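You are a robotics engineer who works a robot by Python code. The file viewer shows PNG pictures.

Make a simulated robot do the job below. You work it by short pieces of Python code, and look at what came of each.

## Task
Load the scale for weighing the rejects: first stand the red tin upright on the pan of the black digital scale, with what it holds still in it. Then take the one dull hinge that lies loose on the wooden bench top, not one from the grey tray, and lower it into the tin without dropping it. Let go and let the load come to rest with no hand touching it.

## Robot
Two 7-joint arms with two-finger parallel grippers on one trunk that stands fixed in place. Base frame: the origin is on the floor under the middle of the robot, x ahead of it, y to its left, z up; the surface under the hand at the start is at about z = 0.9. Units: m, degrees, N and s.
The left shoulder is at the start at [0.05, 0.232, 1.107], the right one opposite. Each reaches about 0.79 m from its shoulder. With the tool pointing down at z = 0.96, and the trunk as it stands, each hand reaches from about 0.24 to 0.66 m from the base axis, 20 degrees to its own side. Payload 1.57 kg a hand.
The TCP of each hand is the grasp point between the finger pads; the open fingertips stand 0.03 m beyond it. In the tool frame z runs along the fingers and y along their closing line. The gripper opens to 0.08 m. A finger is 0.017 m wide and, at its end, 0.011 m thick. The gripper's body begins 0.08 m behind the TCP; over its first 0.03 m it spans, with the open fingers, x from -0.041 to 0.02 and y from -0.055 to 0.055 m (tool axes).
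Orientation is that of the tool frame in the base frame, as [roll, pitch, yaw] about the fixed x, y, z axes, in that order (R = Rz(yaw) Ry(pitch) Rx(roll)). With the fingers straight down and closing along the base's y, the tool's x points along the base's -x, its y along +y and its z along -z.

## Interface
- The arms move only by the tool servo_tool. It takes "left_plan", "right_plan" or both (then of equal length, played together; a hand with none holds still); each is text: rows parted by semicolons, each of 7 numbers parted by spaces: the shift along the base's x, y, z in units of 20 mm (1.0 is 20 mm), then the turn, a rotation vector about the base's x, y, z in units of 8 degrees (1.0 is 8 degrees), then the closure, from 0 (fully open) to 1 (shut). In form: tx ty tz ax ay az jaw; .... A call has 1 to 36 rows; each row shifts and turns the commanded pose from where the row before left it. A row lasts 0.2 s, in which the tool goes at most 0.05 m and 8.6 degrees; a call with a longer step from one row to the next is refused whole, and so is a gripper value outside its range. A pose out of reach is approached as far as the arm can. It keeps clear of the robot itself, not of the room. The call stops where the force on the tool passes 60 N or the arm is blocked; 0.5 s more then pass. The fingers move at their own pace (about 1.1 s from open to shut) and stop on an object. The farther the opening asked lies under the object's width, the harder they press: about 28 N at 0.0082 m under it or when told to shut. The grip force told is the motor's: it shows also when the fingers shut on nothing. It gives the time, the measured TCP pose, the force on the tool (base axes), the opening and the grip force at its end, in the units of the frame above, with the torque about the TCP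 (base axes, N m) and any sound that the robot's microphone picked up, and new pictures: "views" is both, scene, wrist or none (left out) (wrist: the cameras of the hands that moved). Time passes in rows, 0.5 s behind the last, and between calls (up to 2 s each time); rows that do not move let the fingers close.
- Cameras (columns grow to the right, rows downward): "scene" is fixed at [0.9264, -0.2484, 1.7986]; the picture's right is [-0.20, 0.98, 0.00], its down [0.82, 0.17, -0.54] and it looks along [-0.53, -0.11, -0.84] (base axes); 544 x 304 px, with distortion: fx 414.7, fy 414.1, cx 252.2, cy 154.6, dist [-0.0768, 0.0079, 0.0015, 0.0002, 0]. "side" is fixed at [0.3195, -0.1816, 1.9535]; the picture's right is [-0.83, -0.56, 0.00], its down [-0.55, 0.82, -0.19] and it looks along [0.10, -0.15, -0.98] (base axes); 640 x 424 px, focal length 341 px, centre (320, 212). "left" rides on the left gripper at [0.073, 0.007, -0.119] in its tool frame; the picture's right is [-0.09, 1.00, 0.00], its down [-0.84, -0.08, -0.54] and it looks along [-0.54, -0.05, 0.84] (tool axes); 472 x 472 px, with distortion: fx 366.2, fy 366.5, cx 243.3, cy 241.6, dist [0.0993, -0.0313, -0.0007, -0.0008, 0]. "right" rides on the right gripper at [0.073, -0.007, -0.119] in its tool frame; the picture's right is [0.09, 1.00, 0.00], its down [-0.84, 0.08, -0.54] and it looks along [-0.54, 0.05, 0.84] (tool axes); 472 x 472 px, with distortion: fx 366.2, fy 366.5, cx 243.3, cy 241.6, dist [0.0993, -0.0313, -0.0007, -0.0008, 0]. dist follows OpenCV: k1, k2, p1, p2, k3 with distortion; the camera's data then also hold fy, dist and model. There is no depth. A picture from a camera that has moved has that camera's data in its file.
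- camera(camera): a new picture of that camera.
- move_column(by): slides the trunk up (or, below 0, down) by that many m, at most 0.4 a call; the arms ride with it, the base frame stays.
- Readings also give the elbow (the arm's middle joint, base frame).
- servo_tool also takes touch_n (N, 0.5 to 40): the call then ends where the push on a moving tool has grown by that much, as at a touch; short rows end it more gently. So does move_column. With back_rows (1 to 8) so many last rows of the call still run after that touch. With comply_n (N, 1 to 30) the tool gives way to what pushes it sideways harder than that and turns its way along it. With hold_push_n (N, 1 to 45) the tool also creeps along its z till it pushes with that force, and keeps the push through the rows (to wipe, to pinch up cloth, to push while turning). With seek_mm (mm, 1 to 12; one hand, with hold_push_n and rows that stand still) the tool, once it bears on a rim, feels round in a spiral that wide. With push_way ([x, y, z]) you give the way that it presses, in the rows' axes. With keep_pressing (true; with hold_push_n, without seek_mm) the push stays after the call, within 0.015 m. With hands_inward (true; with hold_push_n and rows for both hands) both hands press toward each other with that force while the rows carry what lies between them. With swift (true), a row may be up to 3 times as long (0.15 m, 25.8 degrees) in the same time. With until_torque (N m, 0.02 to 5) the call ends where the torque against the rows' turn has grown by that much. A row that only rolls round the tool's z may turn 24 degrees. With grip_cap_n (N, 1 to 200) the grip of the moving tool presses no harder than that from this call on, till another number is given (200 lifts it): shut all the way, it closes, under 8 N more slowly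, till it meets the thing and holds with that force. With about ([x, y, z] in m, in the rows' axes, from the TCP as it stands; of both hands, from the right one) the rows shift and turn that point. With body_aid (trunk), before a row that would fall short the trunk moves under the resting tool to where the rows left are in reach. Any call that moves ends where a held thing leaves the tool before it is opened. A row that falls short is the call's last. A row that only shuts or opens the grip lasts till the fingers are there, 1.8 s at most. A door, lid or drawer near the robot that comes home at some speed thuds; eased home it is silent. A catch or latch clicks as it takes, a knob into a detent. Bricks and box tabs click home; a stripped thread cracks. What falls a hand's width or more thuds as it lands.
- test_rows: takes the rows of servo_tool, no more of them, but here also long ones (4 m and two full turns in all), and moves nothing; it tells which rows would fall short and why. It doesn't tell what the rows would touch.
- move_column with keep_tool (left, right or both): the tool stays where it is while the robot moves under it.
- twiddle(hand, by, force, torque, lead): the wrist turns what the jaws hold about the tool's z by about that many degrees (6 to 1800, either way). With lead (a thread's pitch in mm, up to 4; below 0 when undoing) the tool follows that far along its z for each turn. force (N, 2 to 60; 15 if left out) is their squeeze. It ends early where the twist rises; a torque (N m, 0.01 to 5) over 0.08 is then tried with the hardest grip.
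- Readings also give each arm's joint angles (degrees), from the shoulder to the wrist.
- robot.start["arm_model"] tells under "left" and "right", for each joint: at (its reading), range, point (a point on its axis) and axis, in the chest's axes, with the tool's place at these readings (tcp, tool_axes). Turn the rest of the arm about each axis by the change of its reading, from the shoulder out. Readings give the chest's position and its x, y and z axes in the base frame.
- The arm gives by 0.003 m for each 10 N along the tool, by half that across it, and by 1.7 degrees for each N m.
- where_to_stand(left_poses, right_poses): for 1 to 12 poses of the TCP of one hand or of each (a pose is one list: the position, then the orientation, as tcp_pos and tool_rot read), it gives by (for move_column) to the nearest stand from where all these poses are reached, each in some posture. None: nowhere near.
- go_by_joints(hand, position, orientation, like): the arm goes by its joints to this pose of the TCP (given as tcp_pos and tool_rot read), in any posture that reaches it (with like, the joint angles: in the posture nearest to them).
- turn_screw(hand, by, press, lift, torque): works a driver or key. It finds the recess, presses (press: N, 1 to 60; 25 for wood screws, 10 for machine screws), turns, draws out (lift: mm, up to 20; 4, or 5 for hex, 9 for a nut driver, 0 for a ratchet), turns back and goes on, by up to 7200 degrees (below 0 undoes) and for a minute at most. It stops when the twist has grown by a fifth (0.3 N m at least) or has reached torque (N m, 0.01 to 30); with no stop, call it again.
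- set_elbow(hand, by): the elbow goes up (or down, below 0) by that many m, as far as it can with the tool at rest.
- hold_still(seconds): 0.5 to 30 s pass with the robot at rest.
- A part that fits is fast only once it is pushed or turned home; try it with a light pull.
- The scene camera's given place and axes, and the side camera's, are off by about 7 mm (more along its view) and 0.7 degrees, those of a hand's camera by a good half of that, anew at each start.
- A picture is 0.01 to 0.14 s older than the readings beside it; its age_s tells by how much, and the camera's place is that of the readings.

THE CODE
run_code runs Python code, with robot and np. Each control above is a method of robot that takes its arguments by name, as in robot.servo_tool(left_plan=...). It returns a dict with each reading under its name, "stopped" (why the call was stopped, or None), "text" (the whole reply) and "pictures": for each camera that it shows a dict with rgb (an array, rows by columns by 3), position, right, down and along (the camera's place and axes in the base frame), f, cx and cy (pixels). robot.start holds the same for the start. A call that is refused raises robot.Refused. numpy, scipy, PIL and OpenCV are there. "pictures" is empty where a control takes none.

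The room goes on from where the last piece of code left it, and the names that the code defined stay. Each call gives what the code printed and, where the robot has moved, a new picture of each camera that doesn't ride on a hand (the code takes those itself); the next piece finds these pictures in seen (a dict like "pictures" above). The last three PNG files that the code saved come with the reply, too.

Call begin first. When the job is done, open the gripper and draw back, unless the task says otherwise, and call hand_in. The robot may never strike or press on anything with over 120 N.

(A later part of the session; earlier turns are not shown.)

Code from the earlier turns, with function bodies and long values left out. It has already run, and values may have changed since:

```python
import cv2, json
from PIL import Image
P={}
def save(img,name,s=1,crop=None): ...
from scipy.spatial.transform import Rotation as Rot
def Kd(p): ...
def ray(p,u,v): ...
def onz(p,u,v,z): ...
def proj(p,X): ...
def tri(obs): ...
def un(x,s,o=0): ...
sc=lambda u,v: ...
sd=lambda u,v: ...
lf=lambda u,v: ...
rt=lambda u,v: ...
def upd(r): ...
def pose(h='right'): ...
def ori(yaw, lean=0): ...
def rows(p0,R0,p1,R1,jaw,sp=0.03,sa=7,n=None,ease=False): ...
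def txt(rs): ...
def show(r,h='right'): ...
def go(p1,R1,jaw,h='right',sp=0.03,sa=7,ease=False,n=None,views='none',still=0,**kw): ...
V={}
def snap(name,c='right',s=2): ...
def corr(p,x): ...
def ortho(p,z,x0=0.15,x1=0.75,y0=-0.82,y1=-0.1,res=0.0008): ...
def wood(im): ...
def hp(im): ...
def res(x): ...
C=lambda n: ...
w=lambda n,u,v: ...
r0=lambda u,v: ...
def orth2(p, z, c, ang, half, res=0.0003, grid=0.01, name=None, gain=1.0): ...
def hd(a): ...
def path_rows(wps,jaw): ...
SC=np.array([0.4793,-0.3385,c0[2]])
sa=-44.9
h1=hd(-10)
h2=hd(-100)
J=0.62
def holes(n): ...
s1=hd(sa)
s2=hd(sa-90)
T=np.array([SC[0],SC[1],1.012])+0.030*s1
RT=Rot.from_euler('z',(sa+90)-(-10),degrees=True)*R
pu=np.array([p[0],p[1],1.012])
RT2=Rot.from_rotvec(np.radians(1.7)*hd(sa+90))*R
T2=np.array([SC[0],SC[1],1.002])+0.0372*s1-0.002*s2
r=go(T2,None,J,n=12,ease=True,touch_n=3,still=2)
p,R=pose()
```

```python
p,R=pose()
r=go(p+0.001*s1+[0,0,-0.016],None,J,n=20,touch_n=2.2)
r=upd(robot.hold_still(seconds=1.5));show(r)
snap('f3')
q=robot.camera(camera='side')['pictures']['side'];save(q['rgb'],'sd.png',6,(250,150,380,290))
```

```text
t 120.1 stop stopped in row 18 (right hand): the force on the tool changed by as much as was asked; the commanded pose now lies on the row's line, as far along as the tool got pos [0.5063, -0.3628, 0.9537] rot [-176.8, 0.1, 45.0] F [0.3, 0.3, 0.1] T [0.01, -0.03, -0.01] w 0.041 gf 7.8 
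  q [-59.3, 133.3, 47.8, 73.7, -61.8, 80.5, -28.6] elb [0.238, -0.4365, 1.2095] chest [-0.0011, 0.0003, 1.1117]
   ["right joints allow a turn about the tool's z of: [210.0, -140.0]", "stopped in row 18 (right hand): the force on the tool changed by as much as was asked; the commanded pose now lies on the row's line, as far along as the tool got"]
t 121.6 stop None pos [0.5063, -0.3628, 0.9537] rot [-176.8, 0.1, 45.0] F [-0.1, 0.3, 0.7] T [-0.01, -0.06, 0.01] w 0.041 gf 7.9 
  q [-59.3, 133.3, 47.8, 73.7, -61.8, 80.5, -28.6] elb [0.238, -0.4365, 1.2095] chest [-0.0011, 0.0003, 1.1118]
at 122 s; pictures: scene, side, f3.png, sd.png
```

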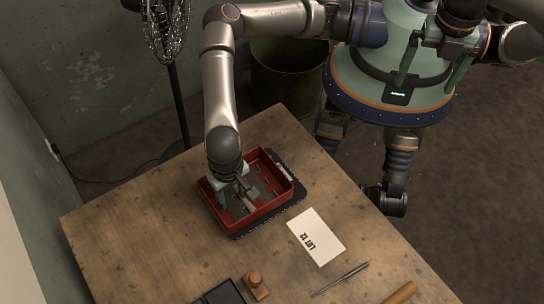

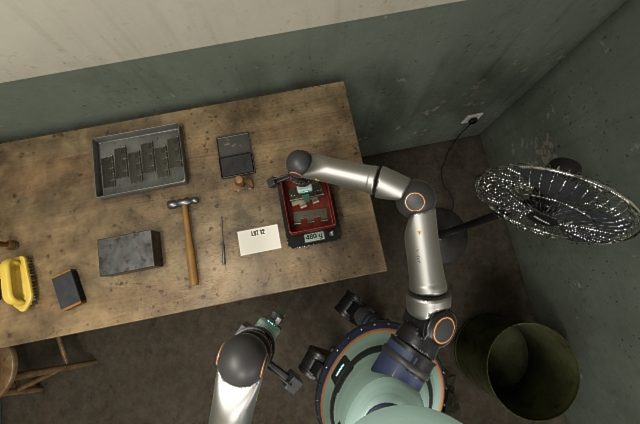

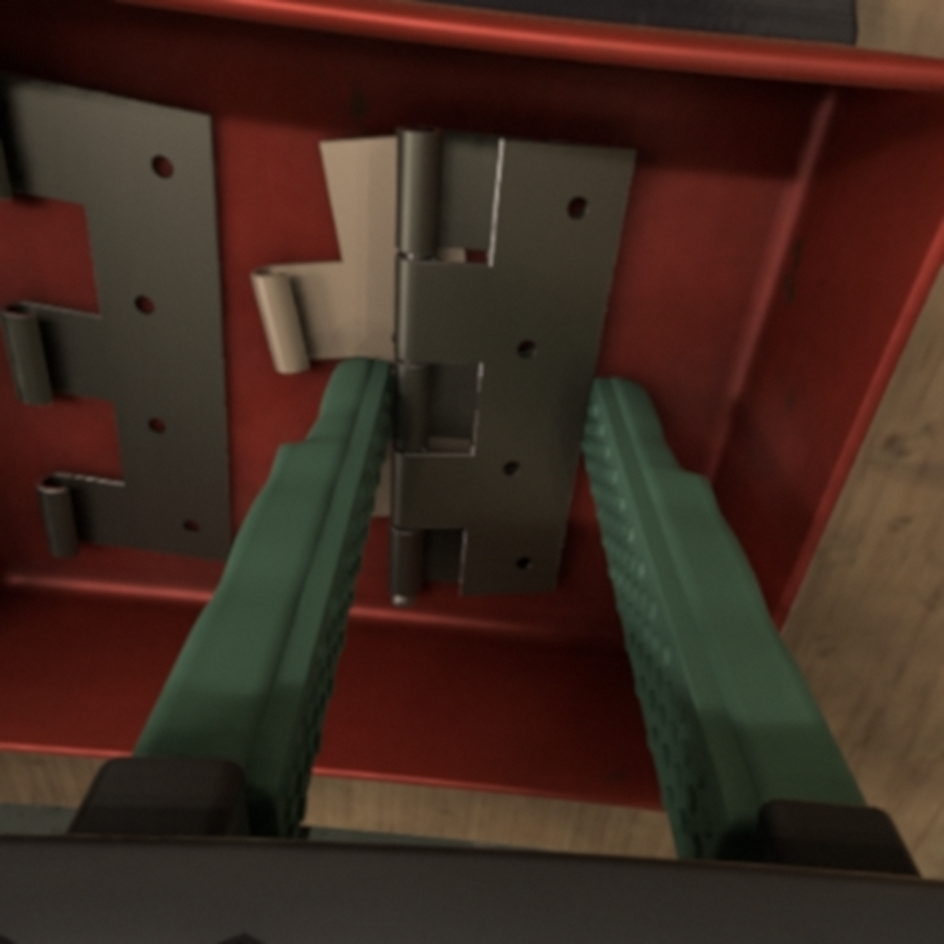

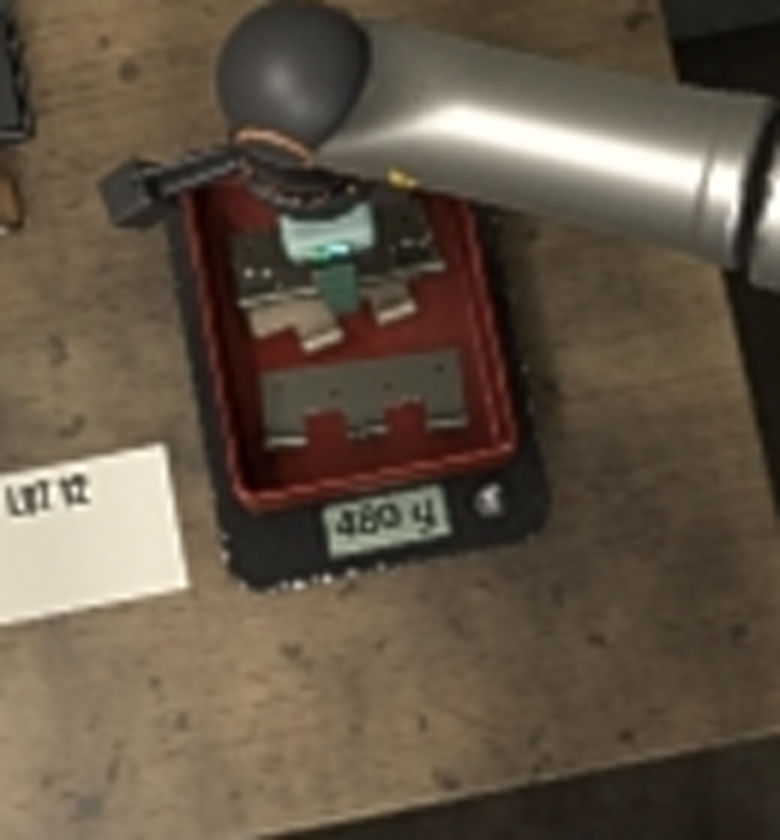

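```python
r=upd(robot.servo_tool(right_plan=txt([[0]*6+[j] for j in(0.52,0.47,0.41,0.41,0.41,0.41,0.41)]),views='none'));show(r)
snap('g0')
if r['right_grip_width']>0.044:
    p,R=pose()
    r=go(p+[0,0,0.015],None,0.41,n=8,ease=True,touch_n=3)
    p,R=pose()
    if r['stopped'] is None:
        r=go(p+[0,0,0.075],None,0.41,n=12,ease=True,still=2)
    snap('g1')
```

```text
t 123.2 stop None pos [0.5063, -0.3628, 0.9539] rot [-176.8, 0.1, 45.0] F [0.6, 0.0, -0.5] T [-0.03, -0.01, 0.01] w 0.0467 gf 0.0 
  q [-59.3, 133.3, 47.8, 73.7, -61.8, 80.5, -28.6] elb [0.238, -0.4365, 1.2095] chest [-0.0011, 0.0003, 1.1118]
   ["right joints allow a turn about the tool's z of: [210.0, -140.0]"]
t 125.2 stop None pos [0.5066, -0.364, 0.9692] rot [-176.9, -0.1, 44.9] F [0.7, 0.9, 0.0] T [-0.02, 0.02, -0.02] w 0.0467 gf 0.1 
  q [-57.8, 133.7, 47.9, 73.0, -61.1, 82.3, -28.9] elb [0.2397, -0.4356, 1.216] chest [-0.0011, 0.0003, 1.1118]
   ["right joints allow a turn about the tool's z of: [210.0, -140.0]"]
t 128.1 stop None pos [0.5068, -0.365, 1.0435] rot [-176.9, 0.1, 44.9] F [0.3, 0.0, -0.1] T [0.0, 0.01, -0.01] w 0.0467 gf 0.0 
  q [-51.2, 136.8, 48.6, 66.9, -57.6, 91.7, -31.3] elb [0.2337, -0.4214, 1.2431] chest [-0.0011, 0.0003, 1.1118]
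   ["right joints allow a turn about the tool's z of: [210.0, -140.0]"]
at 128 s; pictures: scene, side, g0.png, g1.png
```

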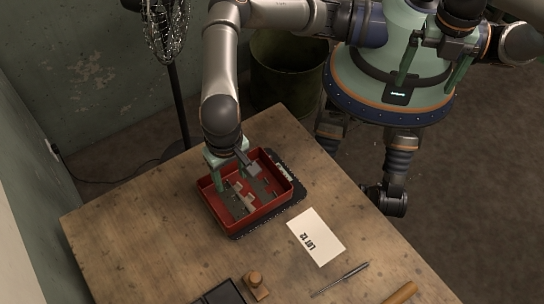

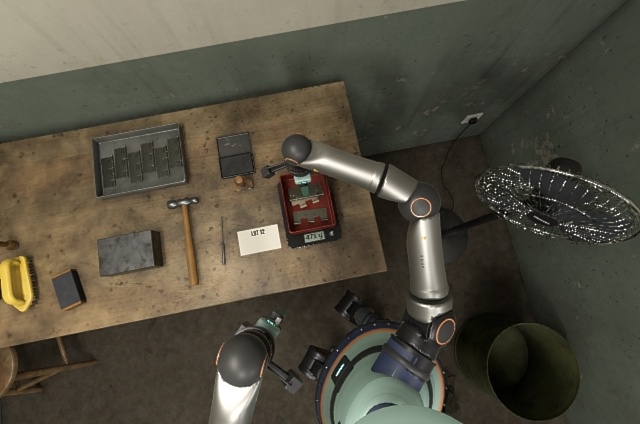

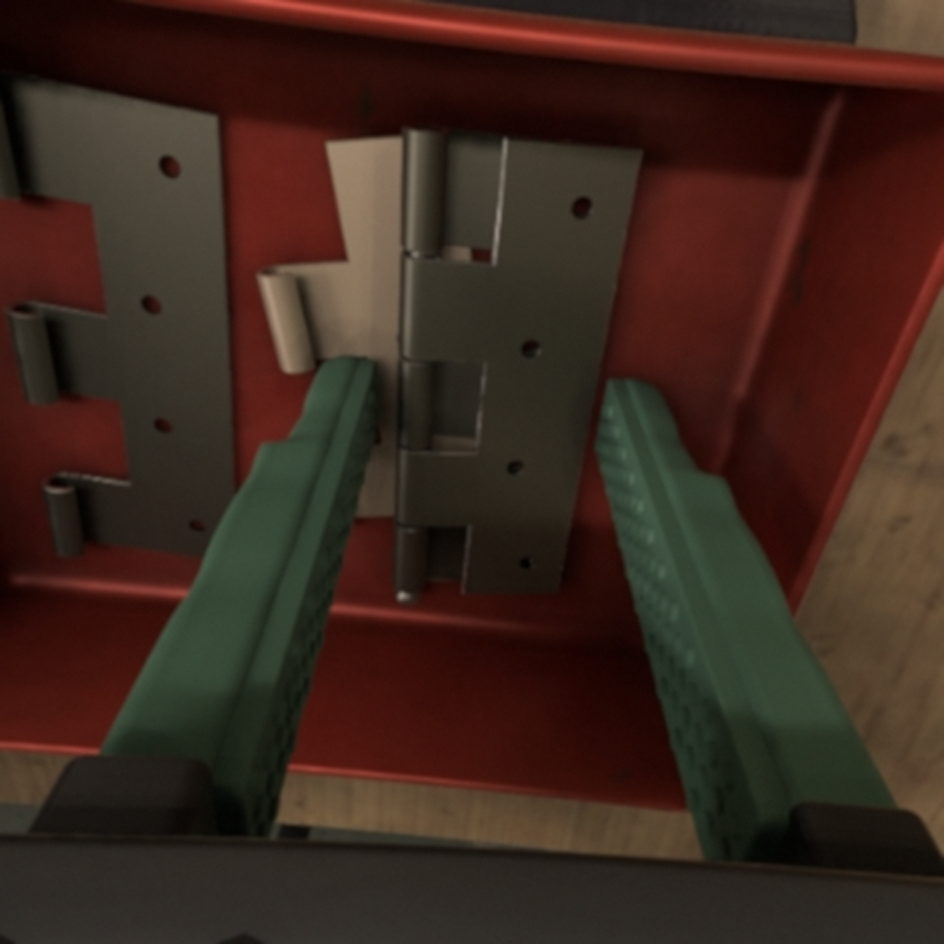

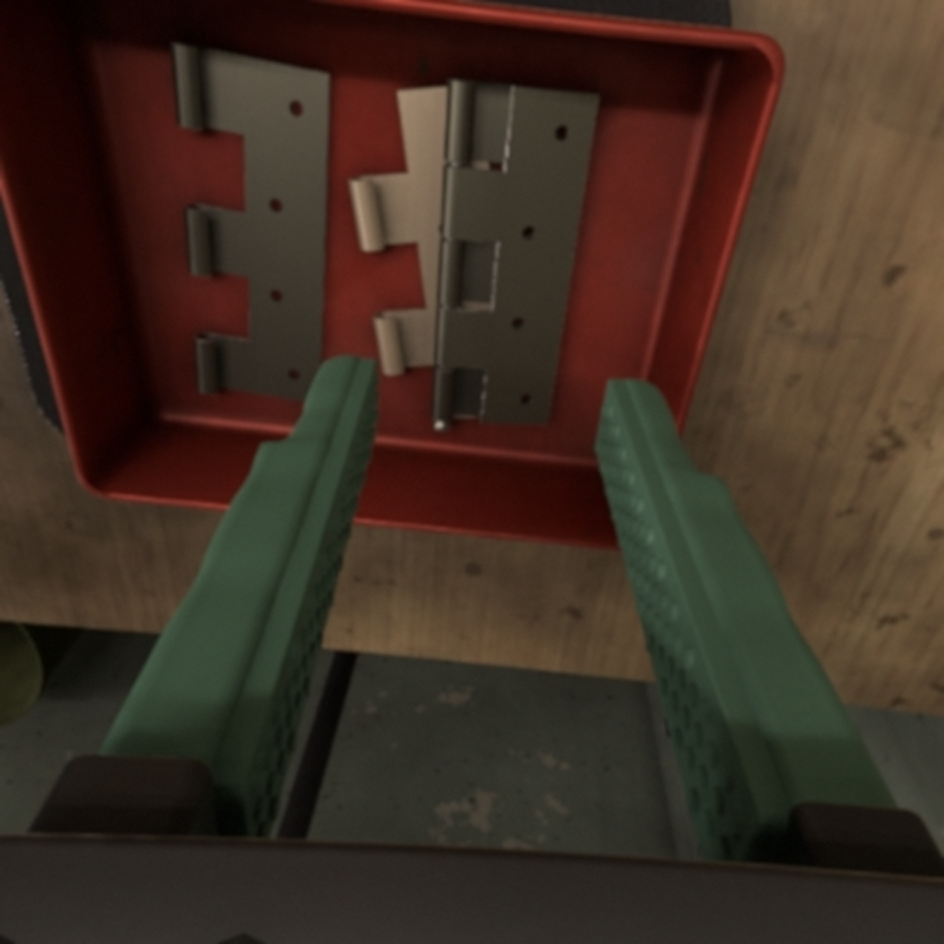

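```python
p,R=pose()
go(p+[-0.02,0,0.06],None,0,n=6,ease=True,grip_cap_n=200)
p,R=pose();pf=np.array([0.37,-0.36,1.18]);Rf=ori(150,0)
tr=robot.test_rows(right_plan=txt(rows(p,R,pf,Rf,0)))['text'];print(tr)
if 'every row' in tr: go(pf,Rf,0,ease=True,still=2)
upd(robot.hold_still(seconds=1));snap('h0')
upd(robot.hold_still(seconds=4));snap('h1')
Image.fromarray(np.hstack([orth2(C(n),0.918,SC,sa,0.15,res=0.0004,gain=1.3,grid=0.05) for n in('h0','h1')])).save('s.png')
q=robot.camera(camera='side')['pictures']['side']
Image.fromarray(cv2.resize(np.vstack([P['side']['rgb'][70:350,0:400],q['rgb'][70:350,0:400]]),None,fx=2.4,fy=2.4,interpolation=cv2.INTER_CUBIC)).save('cmp.png')
```

```text
t 129.8 stop None pos [0.4859, -0.3646, 1.1056] rot [-176.9, 0.1, 44.8] F [0.4, 0.2, -0.7] T [-0.01, 0.02, 0.0] w 0.08 gf 0.0 
  q [-45.0, 137.0, 50.8, 65.6, -56.9, 100.1, -30.8] elb [0.2173, -0.4196, 1.2645] chest [-0.0011, 0.0003, 1.1123]
   ["right joints allow a turn about the tool's z of: [210.0, -140.0]"]
every row is in reach
t 134.9 stop None pos [0.3692, -0.3581, 1.1799] rot [180.0, -0.1, 150.4] F [0.4, 0.2, -0.3] T [-0.01, -0.03, 0.01] w 0.08 gf 0.1 
  q [-14.9, 129.5, 38.1, 89.1, -50.6, 105.7, -127.1] elb [0.117, -0.4526, 1.2996] chest [0.0002, -0.0004, 1.1147]
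   ["right joints allow a turn about the tool's z of: [310.0, -50.0]"]
at 140 s; pictures: scene, side, h1.png, s.png, cmp.png
```

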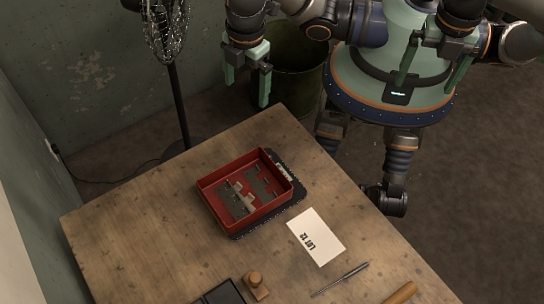

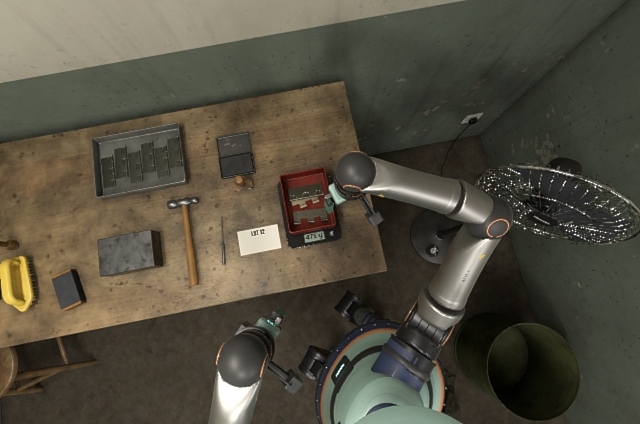

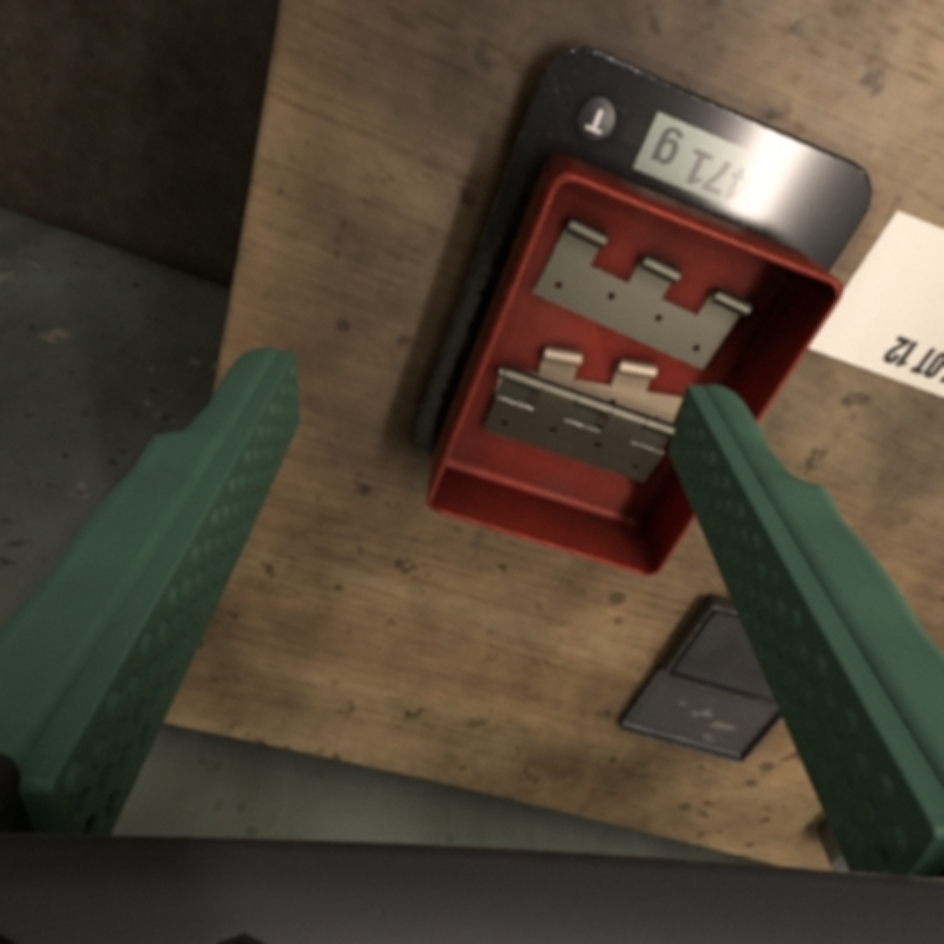

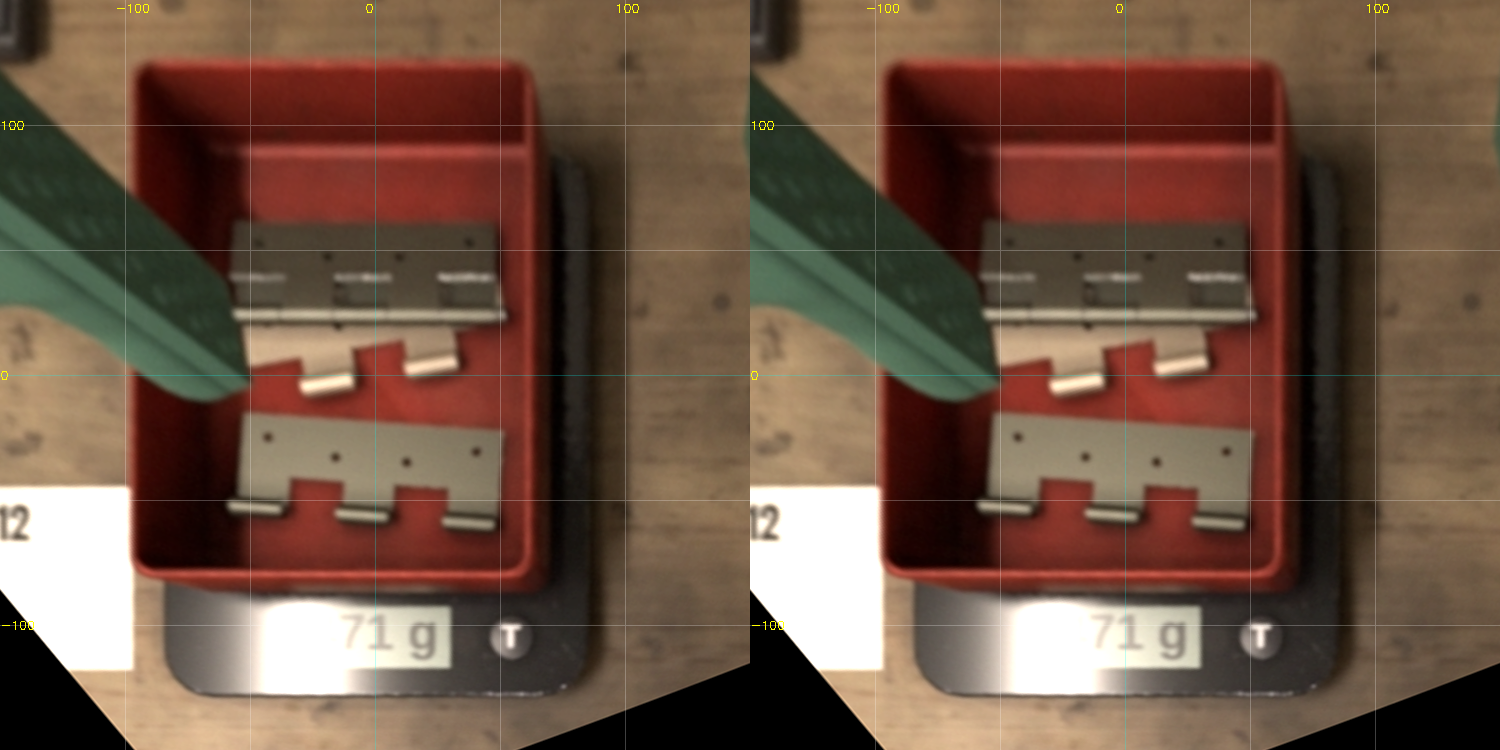

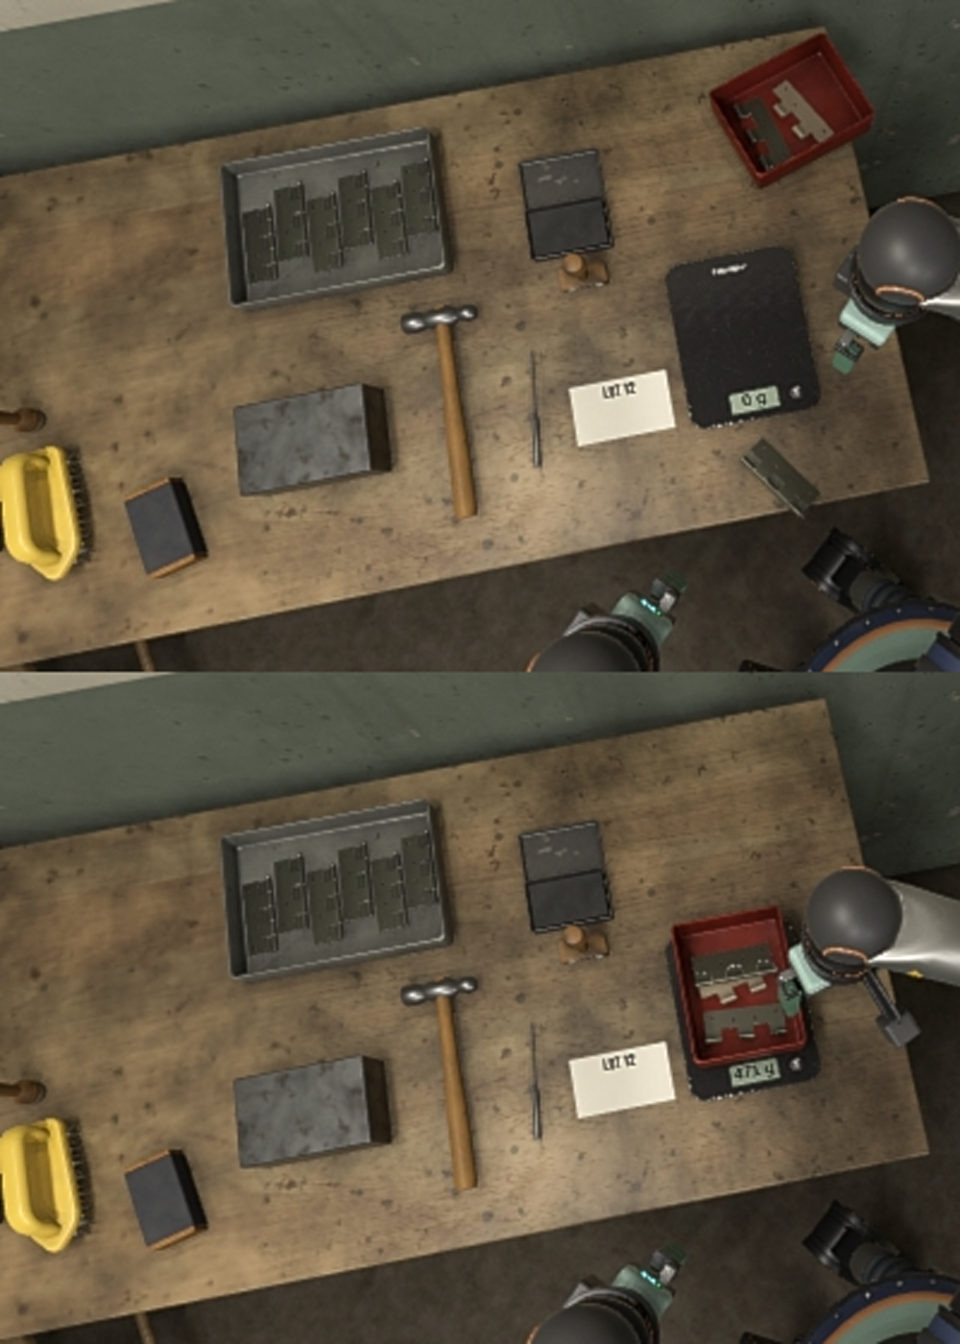

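Request:
hand_in()

```text
Handed in.
```

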